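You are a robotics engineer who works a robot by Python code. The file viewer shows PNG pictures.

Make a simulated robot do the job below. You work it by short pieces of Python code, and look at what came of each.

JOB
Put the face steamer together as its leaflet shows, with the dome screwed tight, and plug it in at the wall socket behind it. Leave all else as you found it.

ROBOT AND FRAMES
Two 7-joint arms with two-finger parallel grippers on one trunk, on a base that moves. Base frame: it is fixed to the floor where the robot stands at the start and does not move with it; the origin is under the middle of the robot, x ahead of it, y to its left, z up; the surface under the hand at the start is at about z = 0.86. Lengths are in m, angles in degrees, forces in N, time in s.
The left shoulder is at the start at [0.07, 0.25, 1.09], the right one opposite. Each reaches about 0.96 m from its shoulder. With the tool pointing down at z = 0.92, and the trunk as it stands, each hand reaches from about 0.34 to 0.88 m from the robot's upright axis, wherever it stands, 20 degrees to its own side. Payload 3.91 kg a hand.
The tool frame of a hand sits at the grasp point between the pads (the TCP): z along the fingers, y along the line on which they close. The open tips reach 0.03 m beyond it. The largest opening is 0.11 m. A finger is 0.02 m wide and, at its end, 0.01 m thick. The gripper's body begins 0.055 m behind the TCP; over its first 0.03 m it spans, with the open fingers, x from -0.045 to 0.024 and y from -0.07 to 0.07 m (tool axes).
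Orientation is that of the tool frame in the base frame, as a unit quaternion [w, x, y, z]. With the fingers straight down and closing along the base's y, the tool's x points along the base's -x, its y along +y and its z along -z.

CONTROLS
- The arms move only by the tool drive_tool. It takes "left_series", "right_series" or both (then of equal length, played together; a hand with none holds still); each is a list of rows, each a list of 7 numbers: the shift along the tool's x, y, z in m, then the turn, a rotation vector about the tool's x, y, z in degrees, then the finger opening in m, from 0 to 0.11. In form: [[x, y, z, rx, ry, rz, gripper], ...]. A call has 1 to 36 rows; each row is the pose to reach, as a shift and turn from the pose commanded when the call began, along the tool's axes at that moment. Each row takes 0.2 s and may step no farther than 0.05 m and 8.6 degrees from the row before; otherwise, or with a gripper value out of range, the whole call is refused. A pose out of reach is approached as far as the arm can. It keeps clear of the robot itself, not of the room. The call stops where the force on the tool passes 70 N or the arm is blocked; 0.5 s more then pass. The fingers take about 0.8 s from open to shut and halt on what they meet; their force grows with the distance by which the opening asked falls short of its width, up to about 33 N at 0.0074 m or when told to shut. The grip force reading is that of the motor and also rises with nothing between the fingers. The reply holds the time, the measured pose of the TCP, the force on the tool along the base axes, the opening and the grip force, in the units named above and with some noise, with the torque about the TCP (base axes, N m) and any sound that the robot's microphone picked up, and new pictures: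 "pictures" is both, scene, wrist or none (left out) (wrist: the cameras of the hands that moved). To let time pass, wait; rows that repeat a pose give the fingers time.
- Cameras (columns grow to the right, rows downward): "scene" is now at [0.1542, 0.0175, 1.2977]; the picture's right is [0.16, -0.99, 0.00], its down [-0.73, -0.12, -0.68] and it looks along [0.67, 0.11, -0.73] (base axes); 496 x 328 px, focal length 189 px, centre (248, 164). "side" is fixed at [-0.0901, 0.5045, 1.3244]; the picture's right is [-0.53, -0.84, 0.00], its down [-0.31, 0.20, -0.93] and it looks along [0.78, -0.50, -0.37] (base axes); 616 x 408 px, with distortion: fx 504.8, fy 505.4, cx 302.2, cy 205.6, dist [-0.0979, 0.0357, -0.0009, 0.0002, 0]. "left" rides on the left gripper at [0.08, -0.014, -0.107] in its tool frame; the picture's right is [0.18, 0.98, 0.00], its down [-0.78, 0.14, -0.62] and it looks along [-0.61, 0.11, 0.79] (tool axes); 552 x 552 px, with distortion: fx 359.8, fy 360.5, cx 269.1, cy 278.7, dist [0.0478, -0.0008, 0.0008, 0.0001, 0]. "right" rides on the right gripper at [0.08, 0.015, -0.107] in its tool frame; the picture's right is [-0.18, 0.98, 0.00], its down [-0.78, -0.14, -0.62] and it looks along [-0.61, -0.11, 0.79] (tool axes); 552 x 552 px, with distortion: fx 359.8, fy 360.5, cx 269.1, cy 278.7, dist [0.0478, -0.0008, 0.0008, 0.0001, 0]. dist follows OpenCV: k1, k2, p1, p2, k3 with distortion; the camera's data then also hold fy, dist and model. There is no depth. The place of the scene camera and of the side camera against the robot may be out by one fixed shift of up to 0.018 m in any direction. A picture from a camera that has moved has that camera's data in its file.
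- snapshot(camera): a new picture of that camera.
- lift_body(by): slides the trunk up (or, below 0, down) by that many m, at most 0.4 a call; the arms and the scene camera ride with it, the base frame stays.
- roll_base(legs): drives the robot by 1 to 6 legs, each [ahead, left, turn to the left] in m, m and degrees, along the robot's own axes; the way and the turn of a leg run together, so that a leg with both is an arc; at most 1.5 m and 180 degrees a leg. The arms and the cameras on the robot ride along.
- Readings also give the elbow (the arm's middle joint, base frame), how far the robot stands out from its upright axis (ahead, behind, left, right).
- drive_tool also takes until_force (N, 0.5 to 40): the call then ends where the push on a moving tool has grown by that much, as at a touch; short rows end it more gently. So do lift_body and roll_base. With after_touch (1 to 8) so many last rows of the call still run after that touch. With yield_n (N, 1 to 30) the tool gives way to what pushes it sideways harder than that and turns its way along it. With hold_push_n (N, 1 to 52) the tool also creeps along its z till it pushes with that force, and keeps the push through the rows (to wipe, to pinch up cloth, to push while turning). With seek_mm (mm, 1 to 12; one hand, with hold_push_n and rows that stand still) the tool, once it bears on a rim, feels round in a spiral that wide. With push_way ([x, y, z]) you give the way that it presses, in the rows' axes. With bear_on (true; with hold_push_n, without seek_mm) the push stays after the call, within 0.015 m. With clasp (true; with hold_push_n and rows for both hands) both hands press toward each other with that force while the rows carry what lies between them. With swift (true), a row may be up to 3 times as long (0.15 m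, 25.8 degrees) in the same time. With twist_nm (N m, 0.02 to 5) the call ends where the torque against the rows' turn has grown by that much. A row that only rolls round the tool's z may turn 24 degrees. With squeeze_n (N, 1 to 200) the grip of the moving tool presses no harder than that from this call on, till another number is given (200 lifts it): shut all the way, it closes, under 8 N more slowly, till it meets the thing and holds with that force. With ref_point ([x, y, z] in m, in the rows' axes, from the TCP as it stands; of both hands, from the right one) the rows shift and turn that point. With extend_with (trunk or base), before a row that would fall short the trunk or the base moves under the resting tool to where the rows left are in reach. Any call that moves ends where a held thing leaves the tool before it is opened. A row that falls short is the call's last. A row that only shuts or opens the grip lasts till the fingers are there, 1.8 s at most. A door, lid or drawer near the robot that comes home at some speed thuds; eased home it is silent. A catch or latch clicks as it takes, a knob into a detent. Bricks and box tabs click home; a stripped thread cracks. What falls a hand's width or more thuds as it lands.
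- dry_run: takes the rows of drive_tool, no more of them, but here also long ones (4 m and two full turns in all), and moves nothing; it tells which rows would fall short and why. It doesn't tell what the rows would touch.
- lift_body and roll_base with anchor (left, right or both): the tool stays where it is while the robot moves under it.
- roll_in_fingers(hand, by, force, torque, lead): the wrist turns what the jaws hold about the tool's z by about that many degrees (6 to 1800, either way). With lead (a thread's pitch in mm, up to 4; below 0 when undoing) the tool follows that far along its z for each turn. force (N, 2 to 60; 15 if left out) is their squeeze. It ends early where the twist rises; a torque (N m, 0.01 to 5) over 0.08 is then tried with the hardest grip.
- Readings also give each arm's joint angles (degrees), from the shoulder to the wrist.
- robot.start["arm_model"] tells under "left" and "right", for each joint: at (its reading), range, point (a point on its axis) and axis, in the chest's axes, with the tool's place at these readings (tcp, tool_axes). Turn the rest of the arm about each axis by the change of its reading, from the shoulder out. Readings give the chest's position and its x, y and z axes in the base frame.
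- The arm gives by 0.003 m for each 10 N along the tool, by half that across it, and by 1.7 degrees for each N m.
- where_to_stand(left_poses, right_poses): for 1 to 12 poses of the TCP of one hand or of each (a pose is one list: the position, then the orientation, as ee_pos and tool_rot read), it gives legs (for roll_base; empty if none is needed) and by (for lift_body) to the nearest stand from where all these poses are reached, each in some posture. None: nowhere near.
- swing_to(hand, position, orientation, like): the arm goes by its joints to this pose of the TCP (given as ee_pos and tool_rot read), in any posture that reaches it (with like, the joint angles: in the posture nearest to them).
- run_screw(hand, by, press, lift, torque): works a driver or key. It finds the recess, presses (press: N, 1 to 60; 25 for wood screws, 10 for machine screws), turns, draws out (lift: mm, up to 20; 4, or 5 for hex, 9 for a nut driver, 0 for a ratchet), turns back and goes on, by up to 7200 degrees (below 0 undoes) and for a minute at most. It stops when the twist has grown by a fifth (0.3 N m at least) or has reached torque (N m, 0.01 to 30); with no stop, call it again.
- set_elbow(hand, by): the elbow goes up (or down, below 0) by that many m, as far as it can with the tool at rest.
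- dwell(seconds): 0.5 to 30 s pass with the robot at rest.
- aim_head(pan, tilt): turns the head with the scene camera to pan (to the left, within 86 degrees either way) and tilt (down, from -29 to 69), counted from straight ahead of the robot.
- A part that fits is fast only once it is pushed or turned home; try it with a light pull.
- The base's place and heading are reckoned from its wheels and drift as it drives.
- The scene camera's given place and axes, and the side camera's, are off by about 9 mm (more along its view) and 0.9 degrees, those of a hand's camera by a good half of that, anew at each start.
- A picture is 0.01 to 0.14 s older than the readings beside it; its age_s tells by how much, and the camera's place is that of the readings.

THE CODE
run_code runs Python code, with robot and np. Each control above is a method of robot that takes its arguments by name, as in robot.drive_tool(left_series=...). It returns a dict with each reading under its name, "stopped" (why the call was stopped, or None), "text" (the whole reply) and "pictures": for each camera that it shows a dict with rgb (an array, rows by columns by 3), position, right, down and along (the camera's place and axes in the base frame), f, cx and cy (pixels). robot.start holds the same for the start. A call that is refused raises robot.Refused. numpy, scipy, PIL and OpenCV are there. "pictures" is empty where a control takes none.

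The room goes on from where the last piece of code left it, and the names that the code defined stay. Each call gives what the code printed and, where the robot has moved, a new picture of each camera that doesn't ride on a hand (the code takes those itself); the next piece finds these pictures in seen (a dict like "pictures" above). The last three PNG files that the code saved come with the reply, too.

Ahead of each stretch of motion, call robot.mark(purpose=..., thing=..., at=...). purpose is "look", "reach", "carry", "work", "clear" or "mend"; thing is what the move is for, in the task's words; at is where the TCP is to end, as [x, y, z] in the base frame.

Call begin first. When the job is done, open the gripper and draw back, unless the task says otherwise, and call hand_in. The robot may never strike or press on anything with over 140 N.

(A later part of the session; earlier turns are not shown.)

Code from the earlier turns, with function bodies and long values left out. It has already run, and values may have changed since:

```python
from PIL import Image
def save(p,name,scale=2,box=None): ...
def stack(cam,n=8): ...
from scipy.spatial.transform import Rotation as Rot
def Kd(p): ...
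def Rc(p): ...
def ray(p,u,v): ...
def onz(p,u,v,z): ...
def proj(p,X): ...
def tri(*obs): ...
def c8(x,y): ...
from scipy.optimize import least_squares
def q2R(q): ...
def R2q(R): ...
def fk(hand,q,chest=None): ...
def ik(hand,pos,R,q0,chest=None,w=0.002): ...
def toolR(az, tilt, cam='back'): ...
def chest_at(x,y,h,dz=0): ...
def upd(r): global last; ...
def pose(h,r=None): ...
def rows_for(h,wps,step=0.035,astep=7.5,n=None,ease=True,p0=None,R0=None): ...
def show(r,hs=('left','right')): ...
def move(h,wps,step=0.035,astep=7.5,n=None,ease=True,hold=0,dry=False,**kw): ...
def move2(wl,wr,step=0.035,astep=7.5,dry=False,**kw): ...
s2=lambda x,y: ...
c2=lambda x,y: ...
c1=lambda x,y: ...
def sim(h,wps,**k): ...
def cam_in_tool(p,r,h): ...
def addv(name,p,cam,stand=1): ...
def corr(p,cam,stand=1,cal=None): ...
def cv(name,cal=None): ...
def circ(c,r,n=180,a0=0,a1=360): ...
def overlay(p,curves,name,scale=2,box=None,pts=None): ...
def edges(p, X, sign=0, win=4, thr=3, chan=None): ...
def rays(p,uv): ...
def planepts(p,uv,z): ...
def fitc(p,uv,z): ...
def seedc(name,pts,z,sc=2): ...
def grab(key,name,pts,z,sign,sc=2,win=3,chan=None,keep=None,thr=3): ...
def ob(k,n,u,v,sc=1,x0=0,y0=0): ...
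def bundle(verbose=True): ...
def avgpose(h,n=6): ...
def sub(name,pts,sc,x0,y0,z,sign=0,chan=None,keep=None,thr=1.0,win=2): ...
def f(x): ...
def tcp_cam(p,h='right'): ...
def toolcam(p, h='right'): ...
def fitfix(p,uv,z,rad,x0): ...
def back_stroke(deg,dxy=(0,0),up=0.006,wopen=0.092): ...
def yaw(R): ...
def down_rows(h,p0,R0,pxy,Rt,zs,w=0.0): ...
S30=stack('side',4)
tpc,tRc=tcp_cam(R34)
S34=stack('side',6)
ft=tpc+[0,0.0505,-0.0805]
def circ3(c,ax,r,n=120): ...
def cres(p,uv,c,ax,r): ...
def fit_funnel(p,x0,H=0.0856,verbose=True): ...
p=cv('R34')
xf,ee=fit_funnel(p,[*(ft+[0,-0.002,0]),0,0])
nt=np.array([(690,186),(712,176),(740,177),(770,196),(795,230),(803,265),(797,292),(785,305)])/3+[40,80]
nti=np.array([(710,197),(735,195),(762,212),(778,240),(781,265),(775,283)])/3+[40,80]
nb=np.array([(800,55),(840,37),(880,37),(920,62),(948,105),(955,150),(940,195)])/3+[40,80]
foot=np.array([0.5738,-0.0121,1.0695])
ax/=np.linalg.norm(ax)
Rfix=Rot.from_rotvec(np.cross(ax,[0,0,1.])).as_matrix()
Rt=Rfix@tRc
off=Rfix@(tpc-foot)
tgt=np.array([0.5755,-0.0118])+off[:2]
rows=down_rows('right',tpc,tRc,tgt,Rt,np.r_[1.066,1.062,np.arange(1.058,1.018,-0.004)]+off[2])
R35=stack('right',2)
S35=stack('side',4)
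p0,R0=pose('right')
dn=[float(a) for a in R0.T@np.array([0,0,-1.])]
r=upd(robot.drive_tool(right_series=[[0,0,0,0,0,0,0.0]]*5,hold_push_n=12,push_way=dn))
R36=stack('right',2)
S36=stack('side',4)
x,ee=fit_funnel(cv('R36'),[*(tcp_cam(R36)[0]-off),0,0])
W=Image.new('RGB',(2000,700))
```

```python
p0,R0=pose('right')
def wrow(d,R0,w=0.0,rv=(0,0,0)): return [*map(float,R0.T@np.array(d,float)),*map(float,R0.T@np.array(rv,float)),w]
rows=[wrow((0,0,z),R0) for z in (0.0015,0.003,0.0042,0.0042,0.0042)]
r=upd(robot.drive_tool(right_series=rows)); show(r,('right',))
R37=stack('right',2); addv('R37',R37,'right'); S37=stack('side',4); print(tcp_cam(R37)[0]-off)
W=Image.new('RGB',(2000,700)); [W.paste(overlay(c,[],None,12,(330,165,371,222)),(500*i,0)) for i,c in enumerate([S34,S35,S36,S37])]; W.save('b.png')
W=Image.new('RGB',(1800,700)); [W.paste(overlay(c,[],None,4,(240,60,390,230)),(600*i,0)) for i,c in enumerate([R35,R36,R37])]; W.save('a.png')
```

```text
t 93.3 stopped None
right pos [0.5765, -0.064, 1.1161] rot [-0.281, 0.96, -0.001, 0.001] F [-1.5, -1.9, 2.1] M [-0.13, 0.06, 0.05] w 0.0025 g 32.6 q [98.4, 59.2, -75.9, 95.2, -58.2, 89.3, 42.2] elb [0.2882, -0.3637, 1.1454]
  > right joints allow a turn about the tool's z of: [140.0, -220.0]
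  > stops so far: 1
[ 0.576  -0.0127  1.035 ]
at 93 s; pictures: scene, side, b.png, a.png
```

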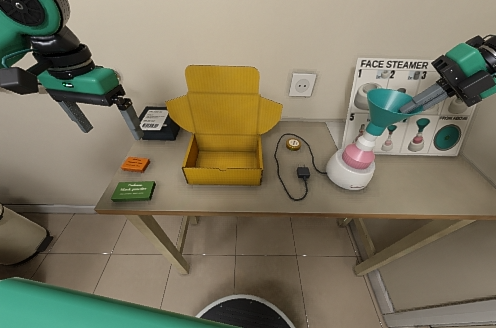

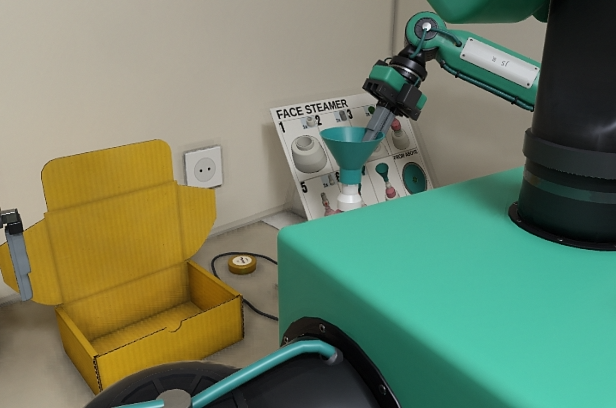

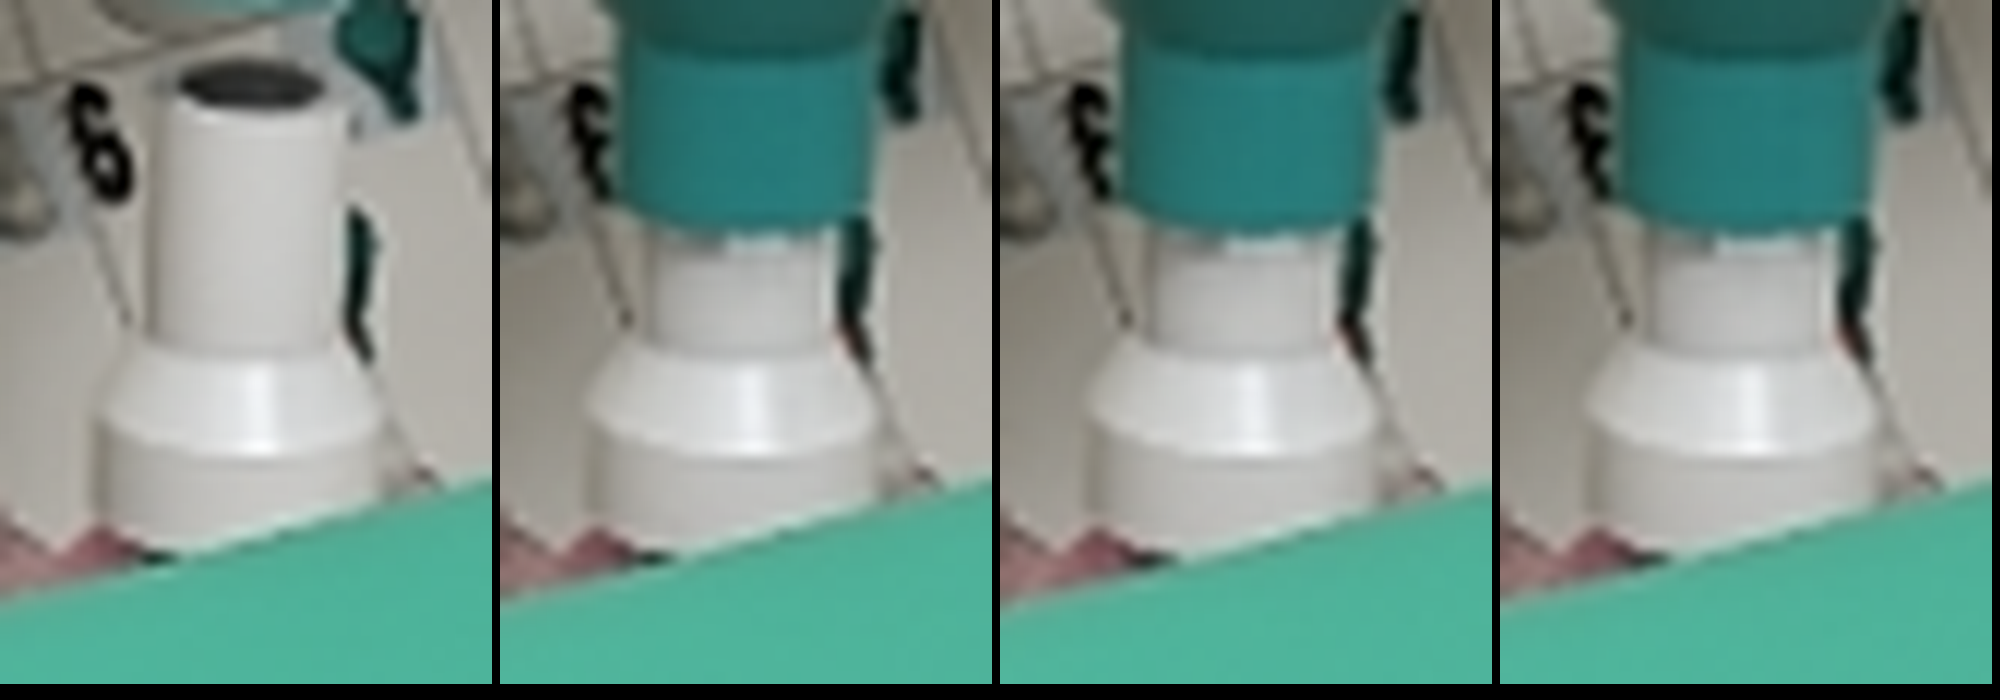

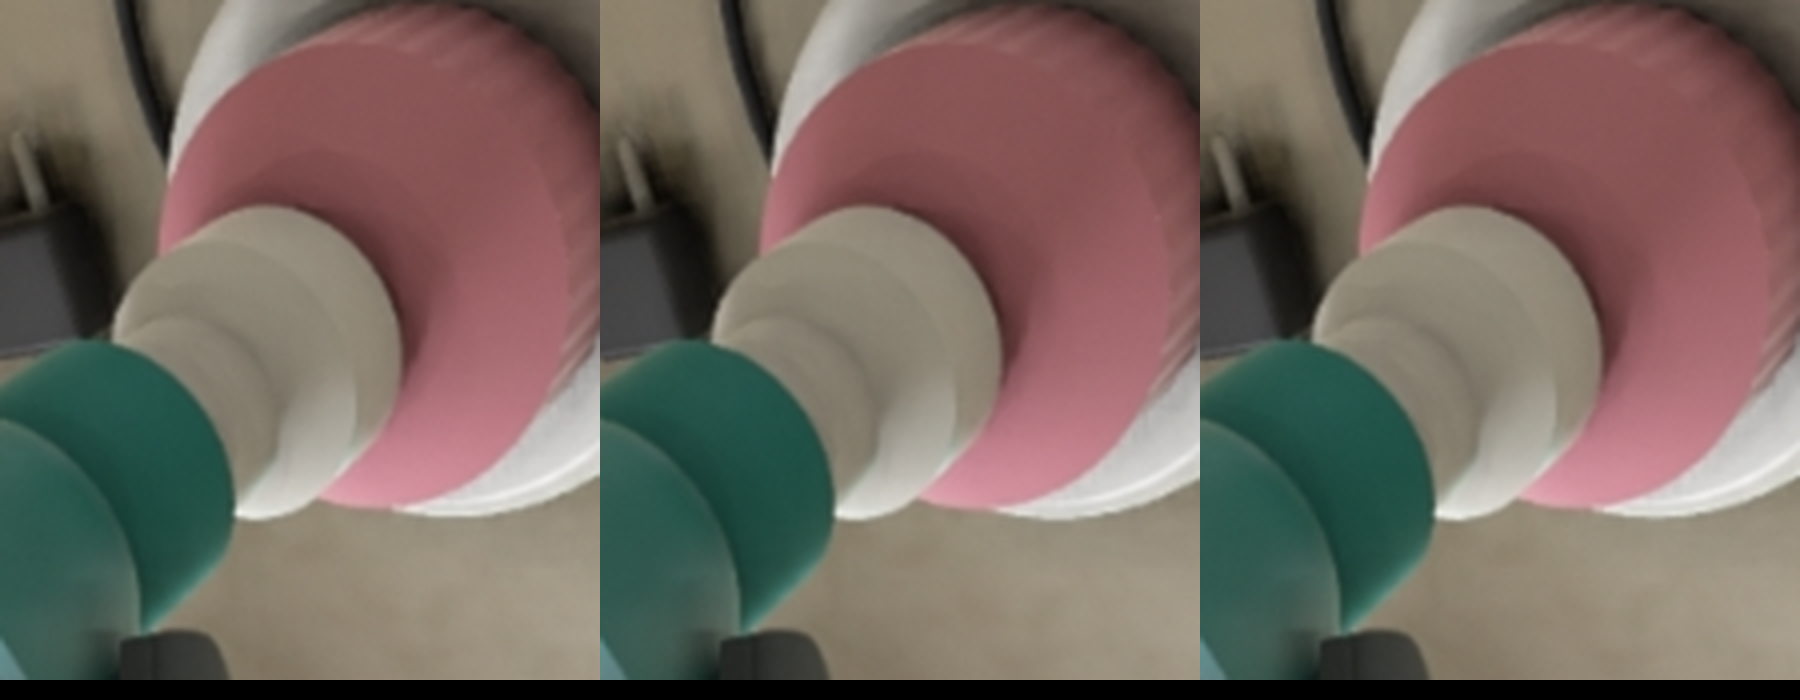

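```python
p0,R0=pose('right')
rows=[wrow((-0.0003,-0.0004,z),R0) for z in (0.0015,0.0028,0.0028,0.0028)]
r=upd(robot.drive_tool(right_series=rows)); show(r,('right',))
R38=stack('right',2); addv('R38',R38,'right'); S38=stack('side',4); print(tcp_cam(R38)[0]-off)
W=Image.new('RGB',(2000,700)); [W.paste(overlay(c,[],None,12,(330,165,371,222)),(500*i,0)) for i,c in enumerate([S35,S36,S37,S38])]; W.save('b.png')
W=Image.new('RGB',(1800,700)); [W.paste(overlay(c,[],None,4,(240,60,390,230)),(600*i,0)) for i,c in enumerate([R36,R37,R38])]; W.save('a.png')
```

```text
t 94.2 stopped None
right pos [0.5782, -0.0619, 1.1154] rot [-0.28, 0.96, -0.002, 0.0] F [0.7, -1.1, -0.8] M [-0.2, 0.08, 0.05] w 0.0025 g 32.5 q [98.6, 59.1, -75.9, 95.3, -58.3, 89.4, 42.4] elb [0.2875, -0.359, 1.1439]
  > right joints allow a turn about the tool's z of: [130.0, -220.0]
  > stops so far: 1
[ 0.5768 -0.0105  1.0354]
at 94 s; pictures: scene, side, b.png, a.png
```

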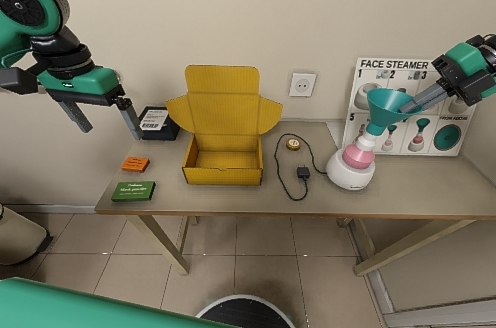

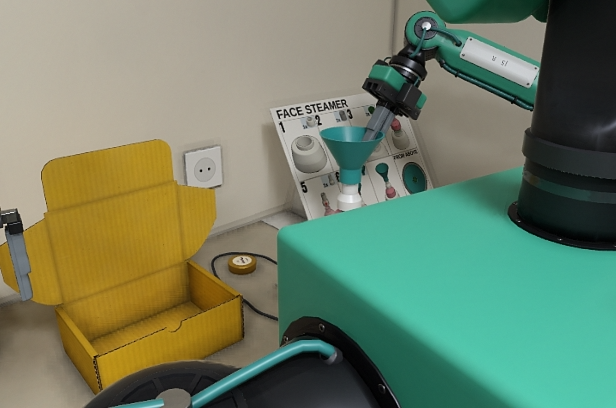

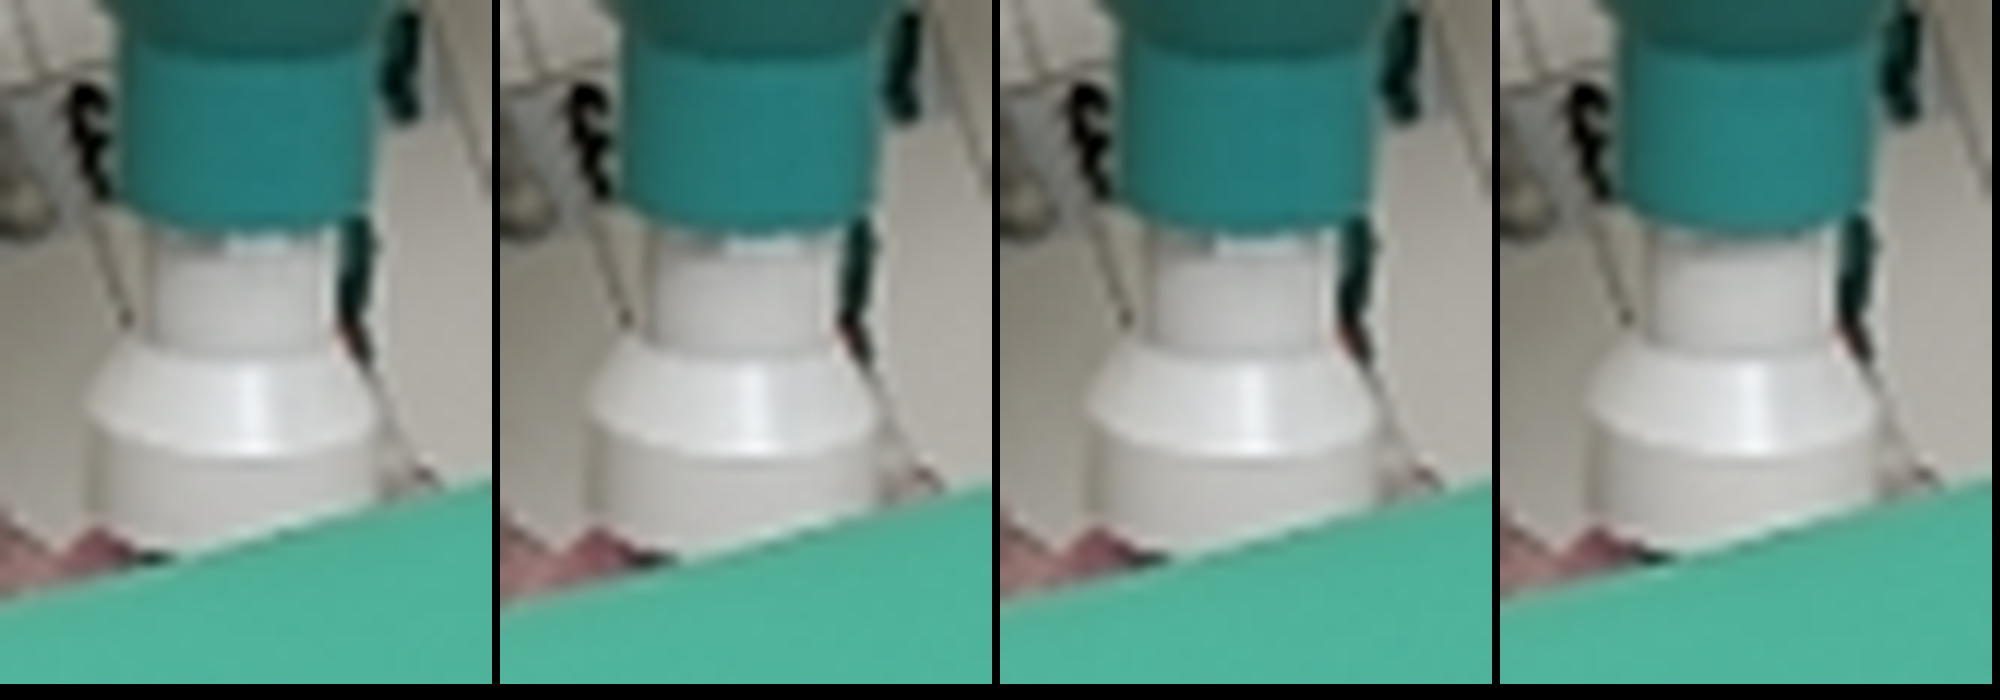

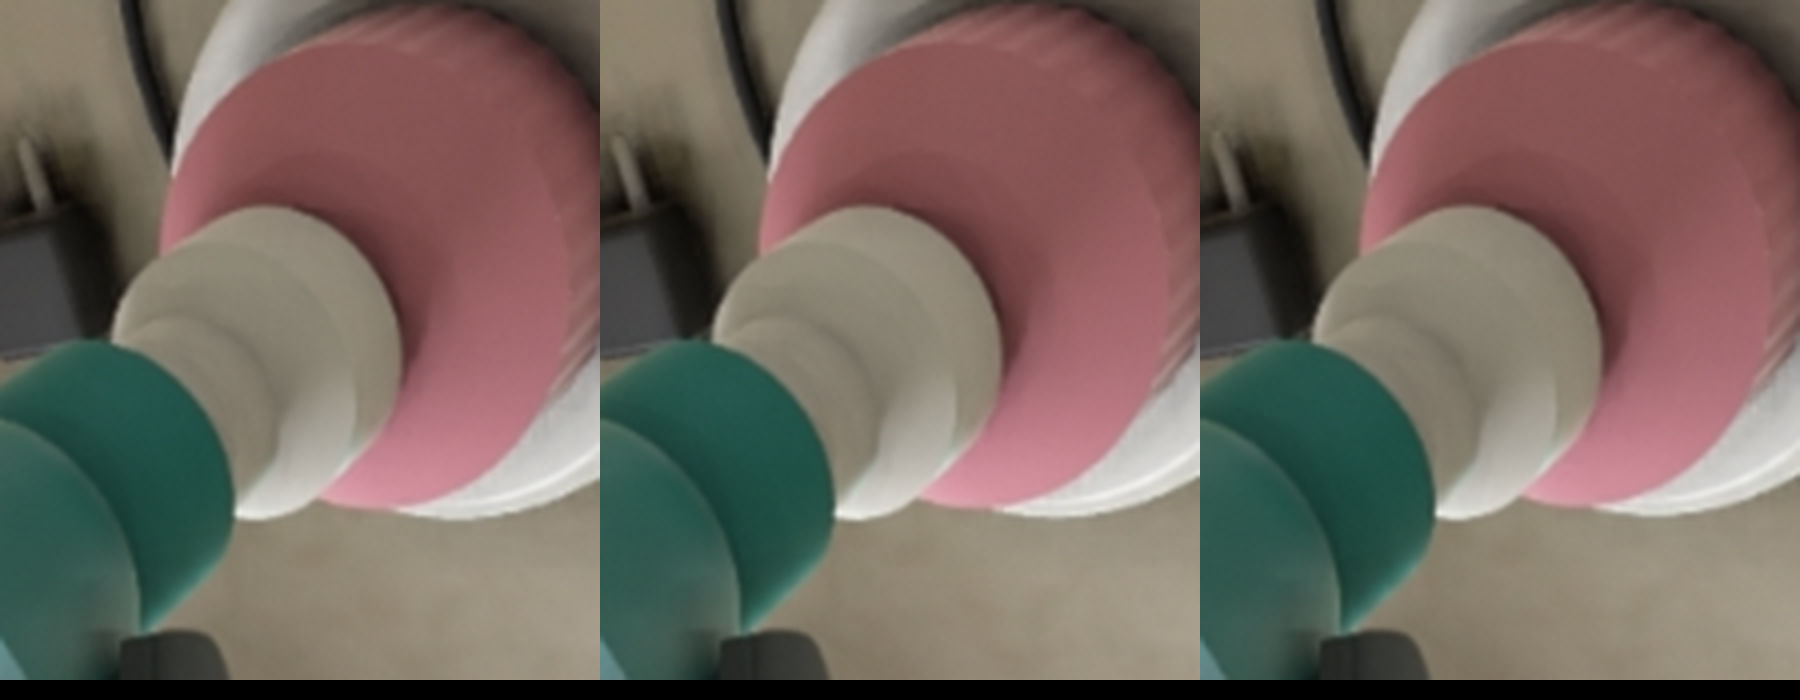

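```python
p0,R0=pose('right')
rows=[wrow((0,-0.0002,z),R0) for z in (0.0015,0.003,0.003,0.003)]
r=upd(robot.drive_tool(right_series=rows)); show(r,('right',))
R39=stack('right',2); addv('R39',R39,'right'); S39=stack('side',4); print(tcp_cam(R39)[0]-off)
W=Image.new('RGB',(2000,700)); [W.paste(overlay(c,[],None,12,(330,165,371,222)),(500*i,0)) for i,c in enumerate([S36,S37,S38,S39])]; W.save('b.png')
W=Image.new('RGB',(1800,700)); [W.paste(overlay(c,[],None,4,(240,60,390,230)),(600*i,0)) for i,c in enumerate([R37,R38,R39])]; W.save('a.png')
```

```text
t 95.1 stopped None
right pos [0.5796, -0.0637, 1.1201] rot [-0.282, 0.959, -0.001, 0.001] F [-1.0, -0.8, -0.3] M [-0.08, 0.04, 0.0] w 0.0025 g 32.7 q [98.8, 59.1, -75.7, 94.9, -58.0, 89.7, 42.4] elb [0.2874, -0.358, 1.1485]
  > right joints allow a turn about the tool's z of: [130.0, -220.0]
  > stops so far: 1
[ 0.5768 -0.0122  1.0394]
at 95 s; pictures: scene, side, b.png, a.png
```

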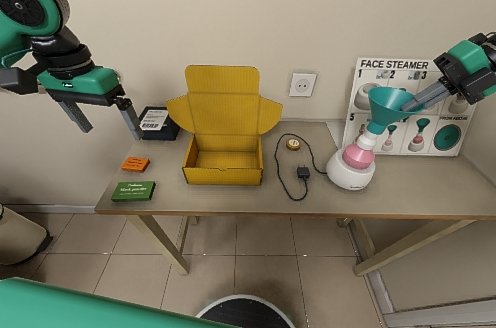

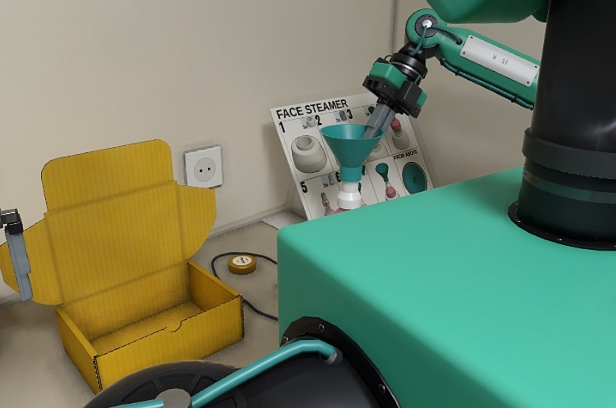

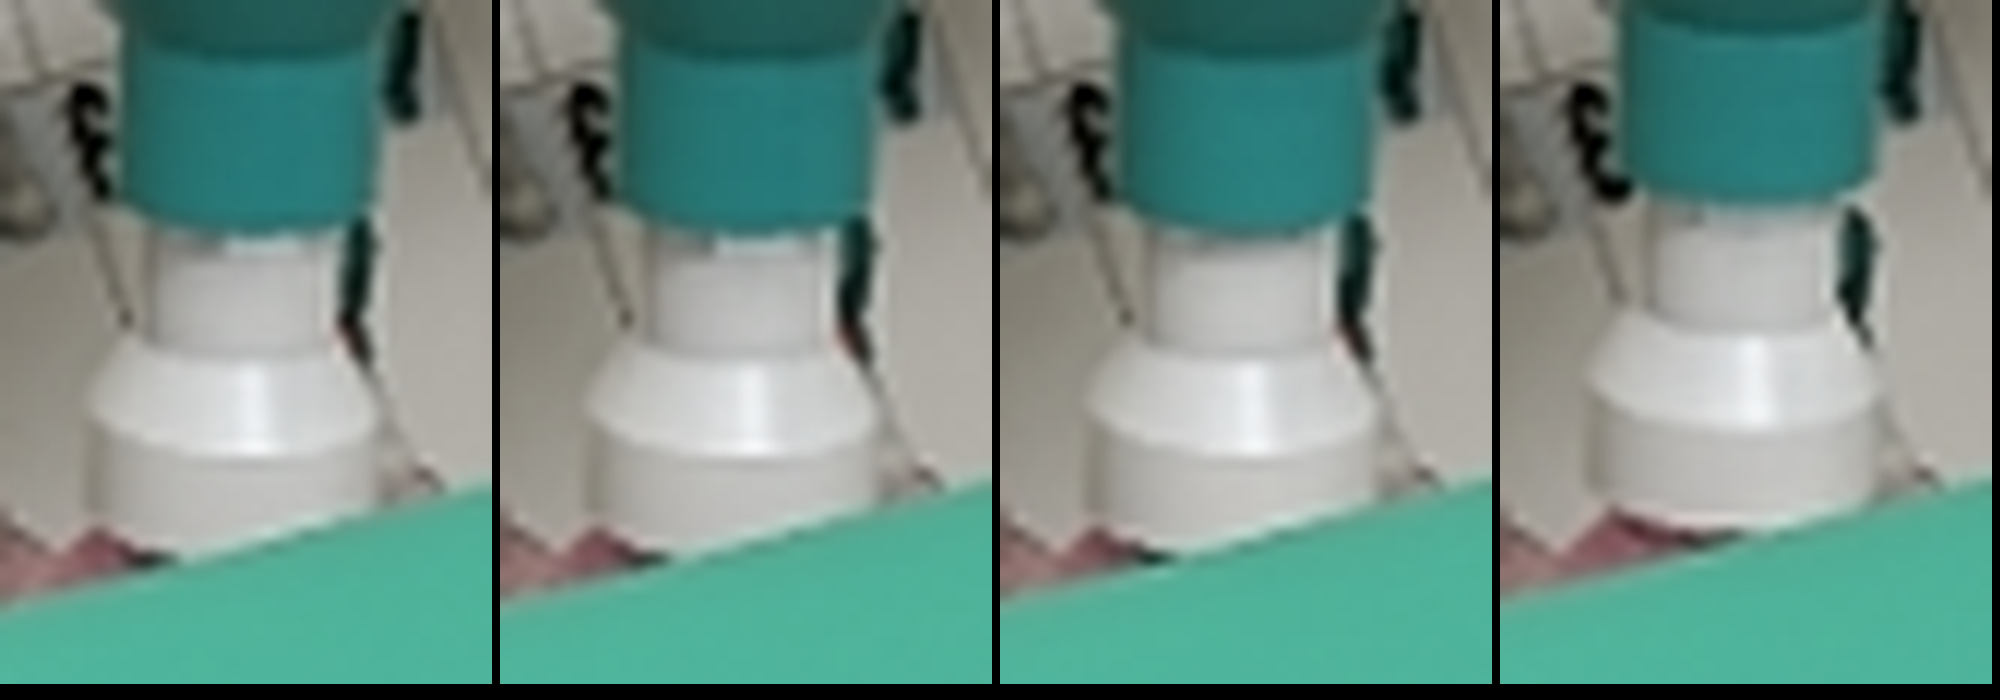

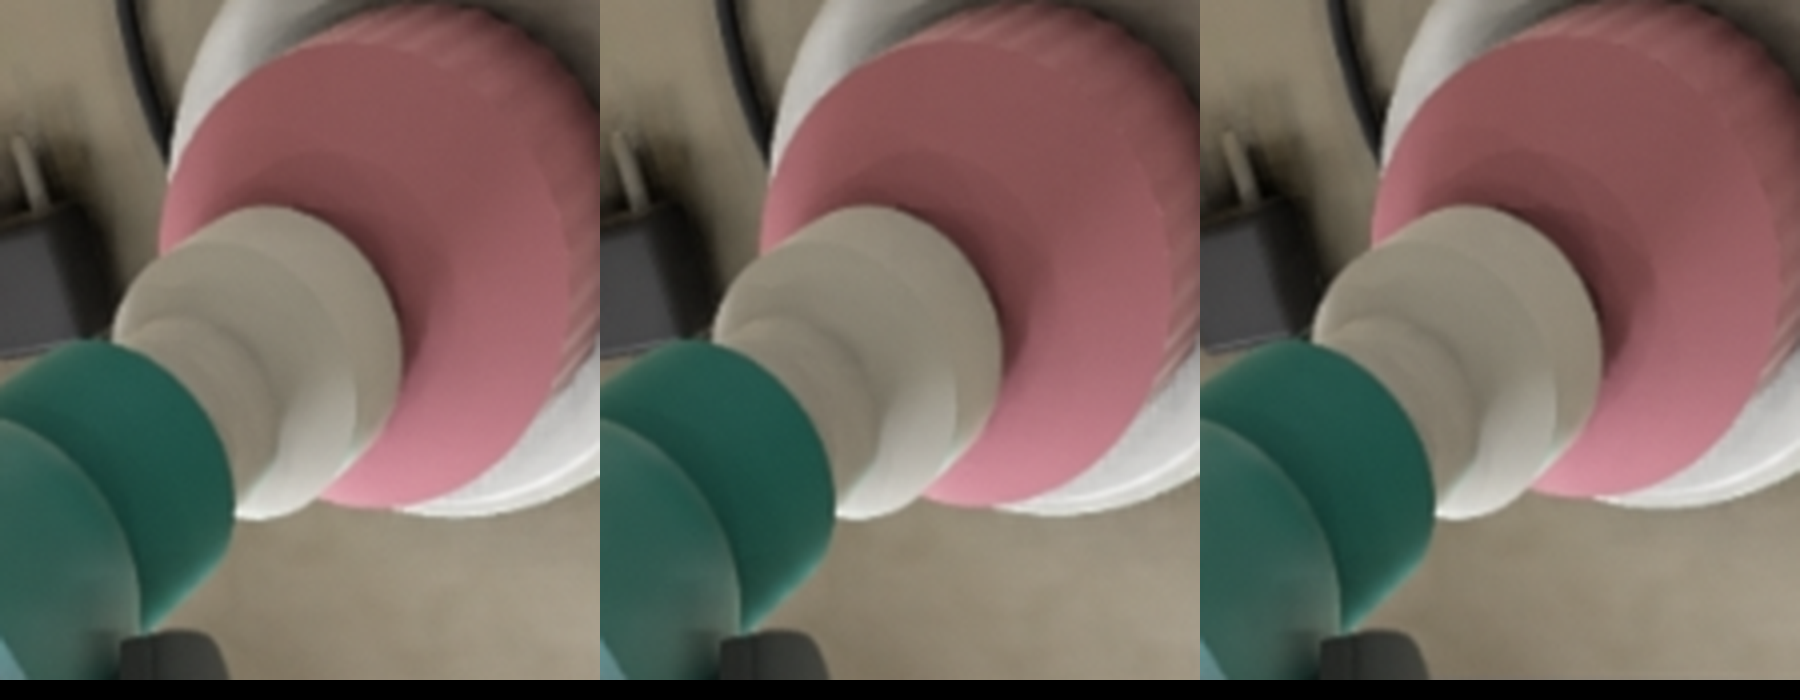

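```python
p0,R0=pose('right')
robot.mark(purpose='mend',thing='white neck',at=[0.577,-0.063,1.114])
zs=[-0.002,-0.004,-0.0055,-0.007,-0.0085,-0.010,-0.0113,-0.0125,-0.0125,-0.0125]
rows=[wrow((-0.0003,0,z),R0,rv=(-0.4*max(0,(-z-0.005)/0.0075),0,0)) for z in zs]
r=upd(robot.drive_tool(right_series=rows)); show(r,('right',))
R40=stack('right',2); addv('R40',R40,'right'); S40=stack('side',4); print(tcp_cam(R40)[0]-off)
W=Image.new('RGB',(2000,700)); [W.paste(overlay(c,[],None,12,(330,165,371,222)),(500*i,0)) for i,c in enumerate([S34,S36,S39,S40])]; W.save('b.png')
W=Image.new('RGB',(1800,700)); [W.paste(overlay(c,[],None,4,(240,60,390,230)),(600*i,0)) for i,c in enumerate([R36,R39,R40])]; W.save('a.png')
```

```text
t 97.2 stopped None
right pos [0.5756, -0.0653, 1.1151] rot [-0.288, 0.958, -0.001, 0.004] F [1.4, -3.8, 16.4] M [0.17, 0.05, 0.01] w 0.0025 g 33.2 q [97.9, 59.7, -75.5, 95.4, -58.1, 88.7, 41.8] elb [0.2836, -0.3633, 1.1398]
  > right joints allow a turn about the tool's z of: [130.0, -220.0]
  > stops so far: 1
[ 0.5752 -0.0134  1.0356]
at 97 s; pictures: scene, side, b.png, a.png
```

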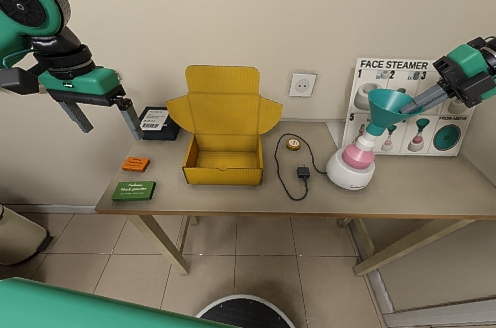

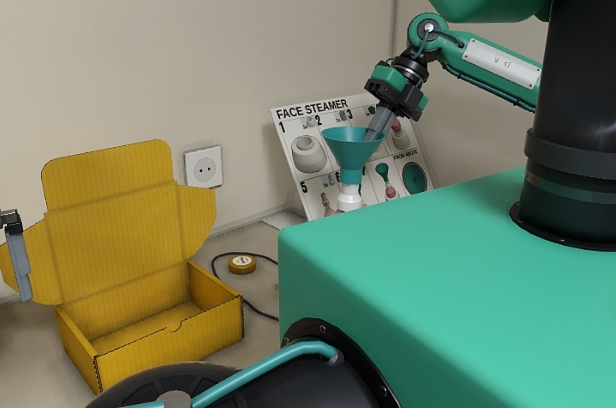

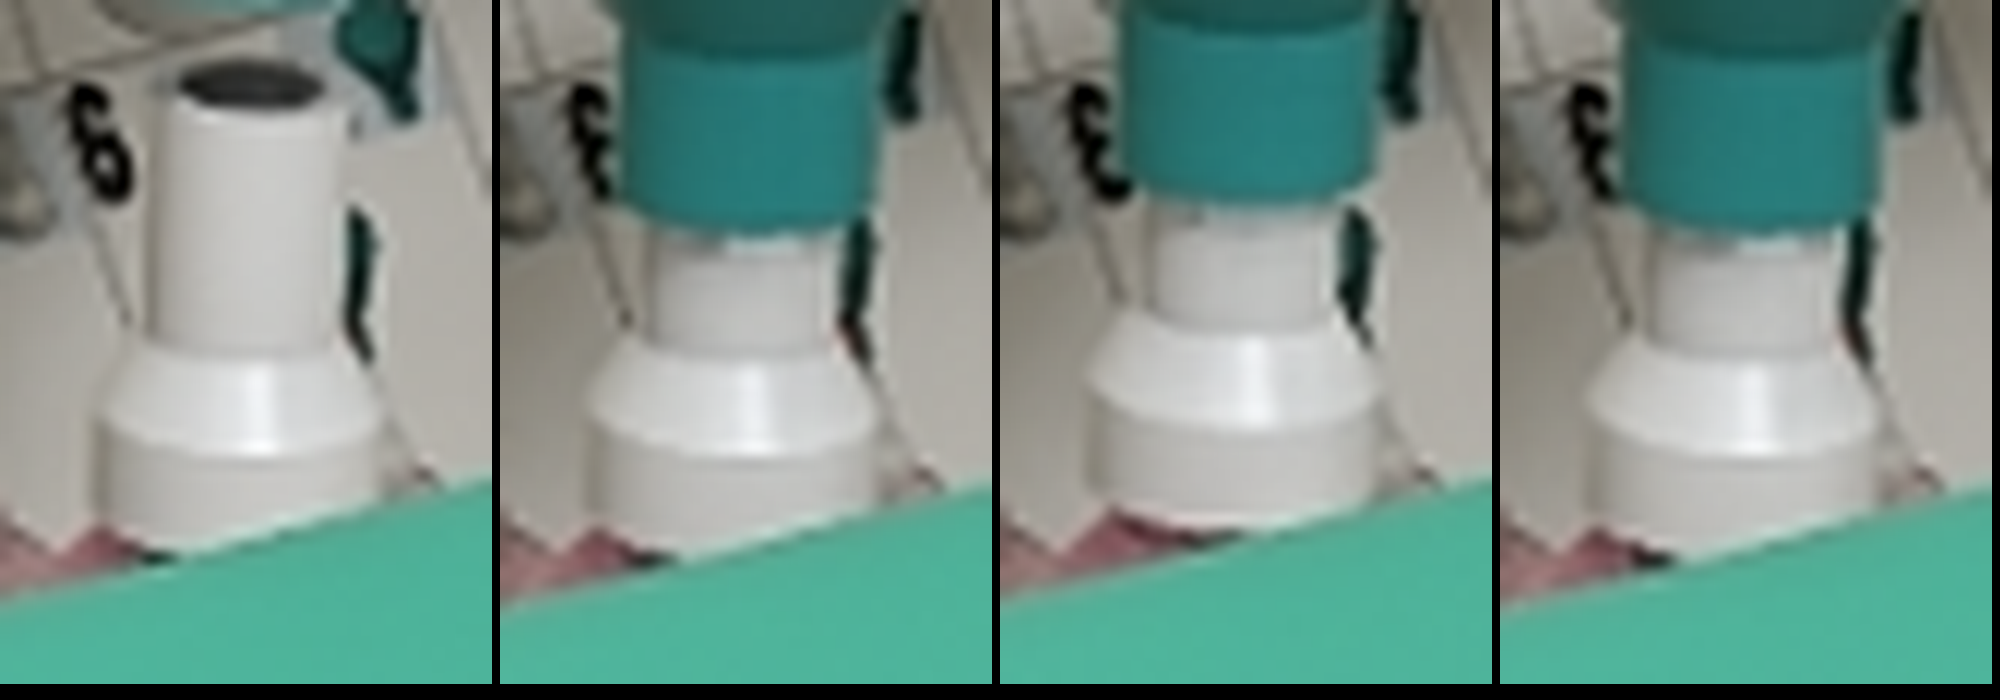

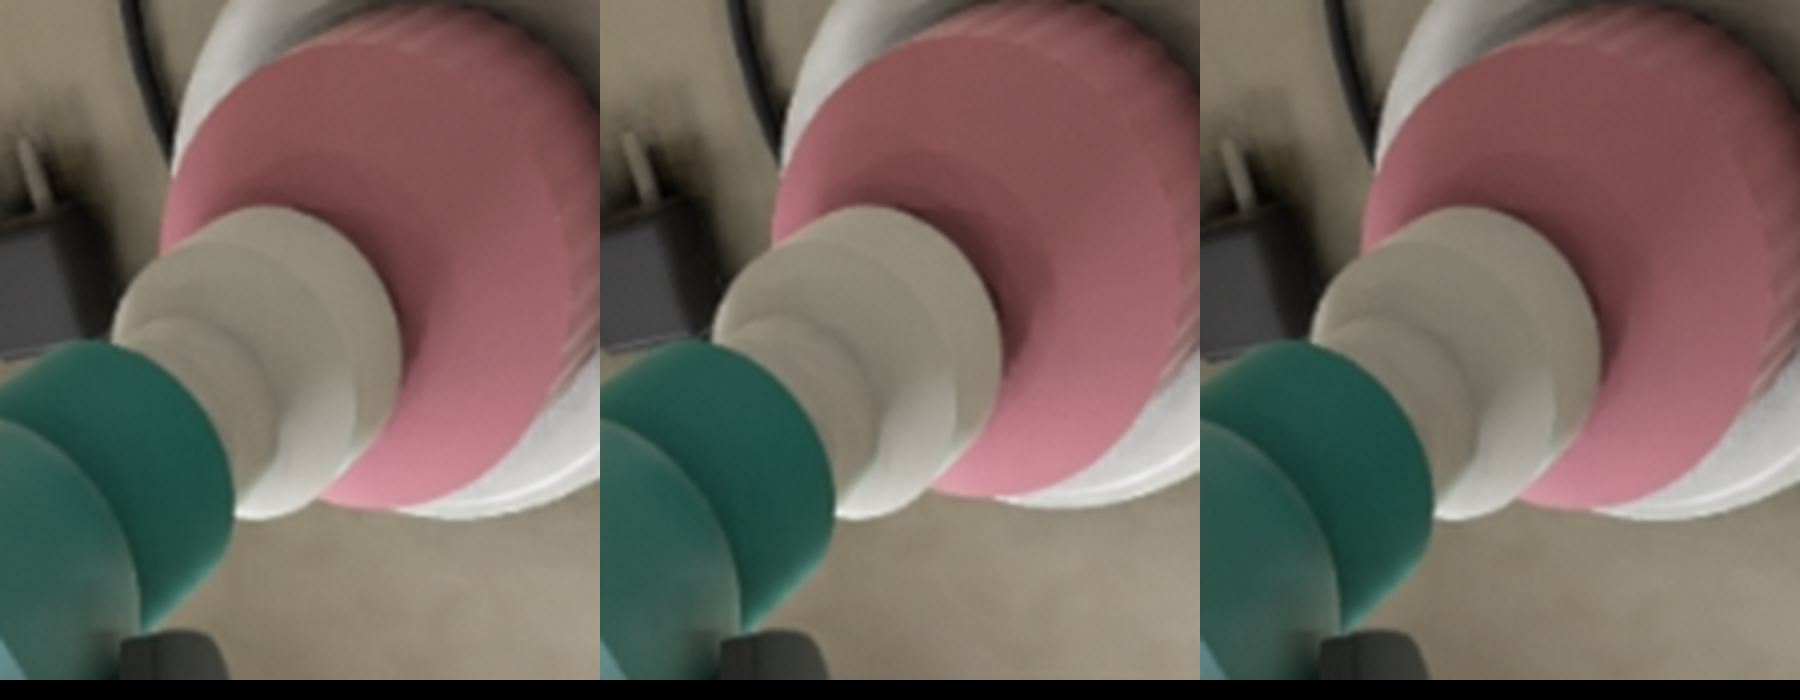

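```python
p0,R0=pose('right')
rows=[wrow((0.0002*k,0,-0.0045*k),R0,rv=(-1.1*k,0,0)) for k in (0.25,0.5,0.75,1,1,1)]
r=upd(robot.drive_tool(right_series=rows)); show(r,('right',))
R41=stack('right',2); addv('R41',R41,'right'); S41=stack('side',4); print(tcp_cam(R41)[0]-off)
x,ee=fit_funnel(cv('R41'),[*(tcp_cam(R41)[0]-off),0,0])
W=Image.new('RGB',(2000,700)); [W.paste(overlay(c,[],None,12,(330,165,371,222)),(500*i,0)) for i,c in enumerate([S34,S36,S40,S41])]; W.save('b.png')
```

```text
t 98.5 stopped None
right pos [0.5755, -0.0652, 1.1151] rot [-0.284, 0.959, -0.002, 0.004] F [0.0, -3.6, 26.1] M [0.62, 0.09, 0.03] w 0.0025 g 33.1 q [97.9, 59.6, -75.6, 95.3, -58.4, 88.8, 41.9] elb [0.2862, -0.3639, 1.1383]
  > right joints allow a turn about the tool's z of: [130.0, -220.0]
  > stops so far: 1
[ 0.5758 -0.0137  1.0342]
foot [ 0.5769 -0.0121  1.0345] tilt deg [-0.1862 -0.9788] rms 0.18217760560836183 104 13 33
at 99 s; pictures: scene, side, b.png
```

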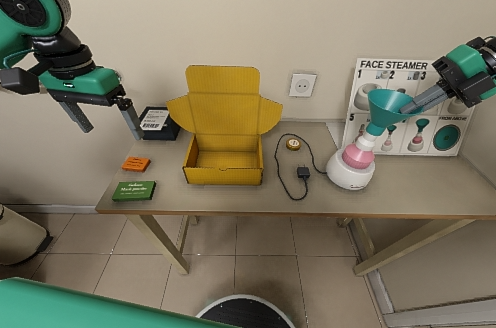

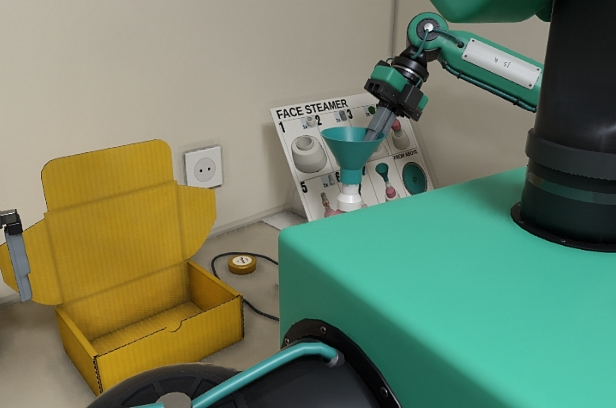

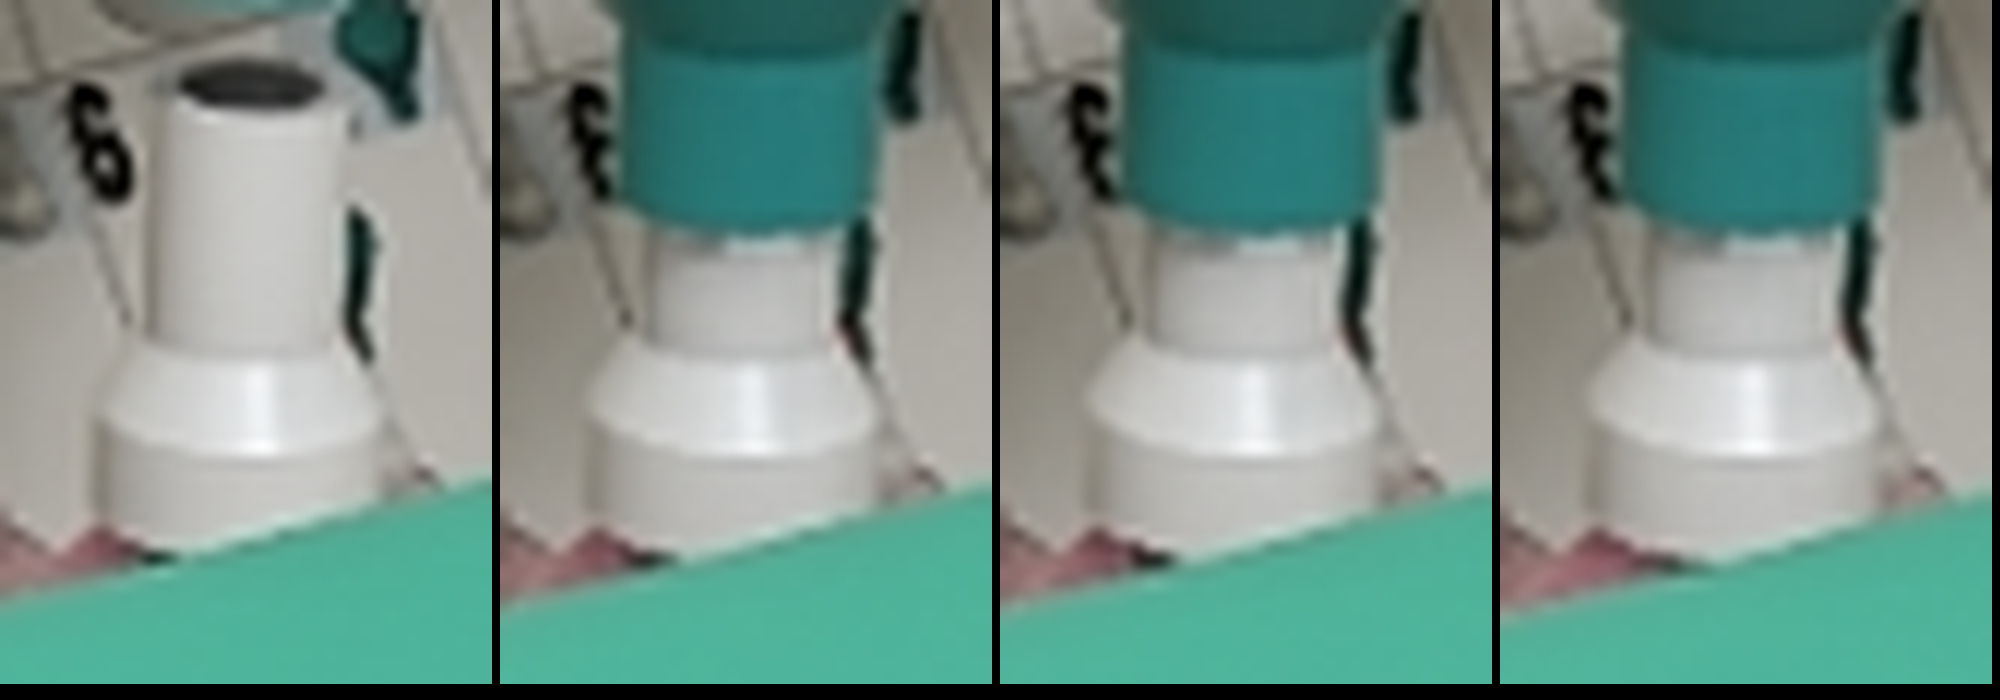

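```python
p0,R0=pose('right')
zs=np.array([4,8,11,12.2,13.4,14.6,15.8,17,18.2,19.4,23,27,31,33])/1000
rows=[wrow((-0.0002*min(1,z/0.012),0,z),R0,rv=(1.4*min(1,z/0.012),0,0)) for z in zs]
r=upd(robot.drive_tool(right_series=rows,until_force=30.5)); show(r,('right',))
R42=stack('right',3); addv('R42',R42,'right'); S42=stack('side',6); print(tcp_cam(R42)[0]-off)
xf,ee=fit_funnel(cv('R42'),[*(tcp_cam(R42)[0]-off),0,0])
save(S42,'b.png',12,(315,140,385,222)); save(R42,'a.png',6,(240,40,420,230))
```

```text
t 102.2 stopped None
right pos [0.577, -0.0632, 1.136] rot [-0.282, 0.959, -0.003, 0.001] F [-0.4, 0.4, -0.3] M [-0.04, 0.0, 0.0] w 0.0025 g 32.7 q [99.8, 58.4, -74.6, 94.1, -57.7, 91.3, 43.6] elb [0.2942, -0.3569, 1.1504]
  > right joints allow a turn about the tool's z of: [130.0, -220.0]
  > stops so far: 1
[ 0.5769 -0.0112  1.0558]
foot [ 0.5773 -0.0107  1.0555] tilt deg [ 0.1592 -0.1738] rms 0.20081826969546362 104 13 33
at 102 s; pictures: scene, side, b.png, a.png
```

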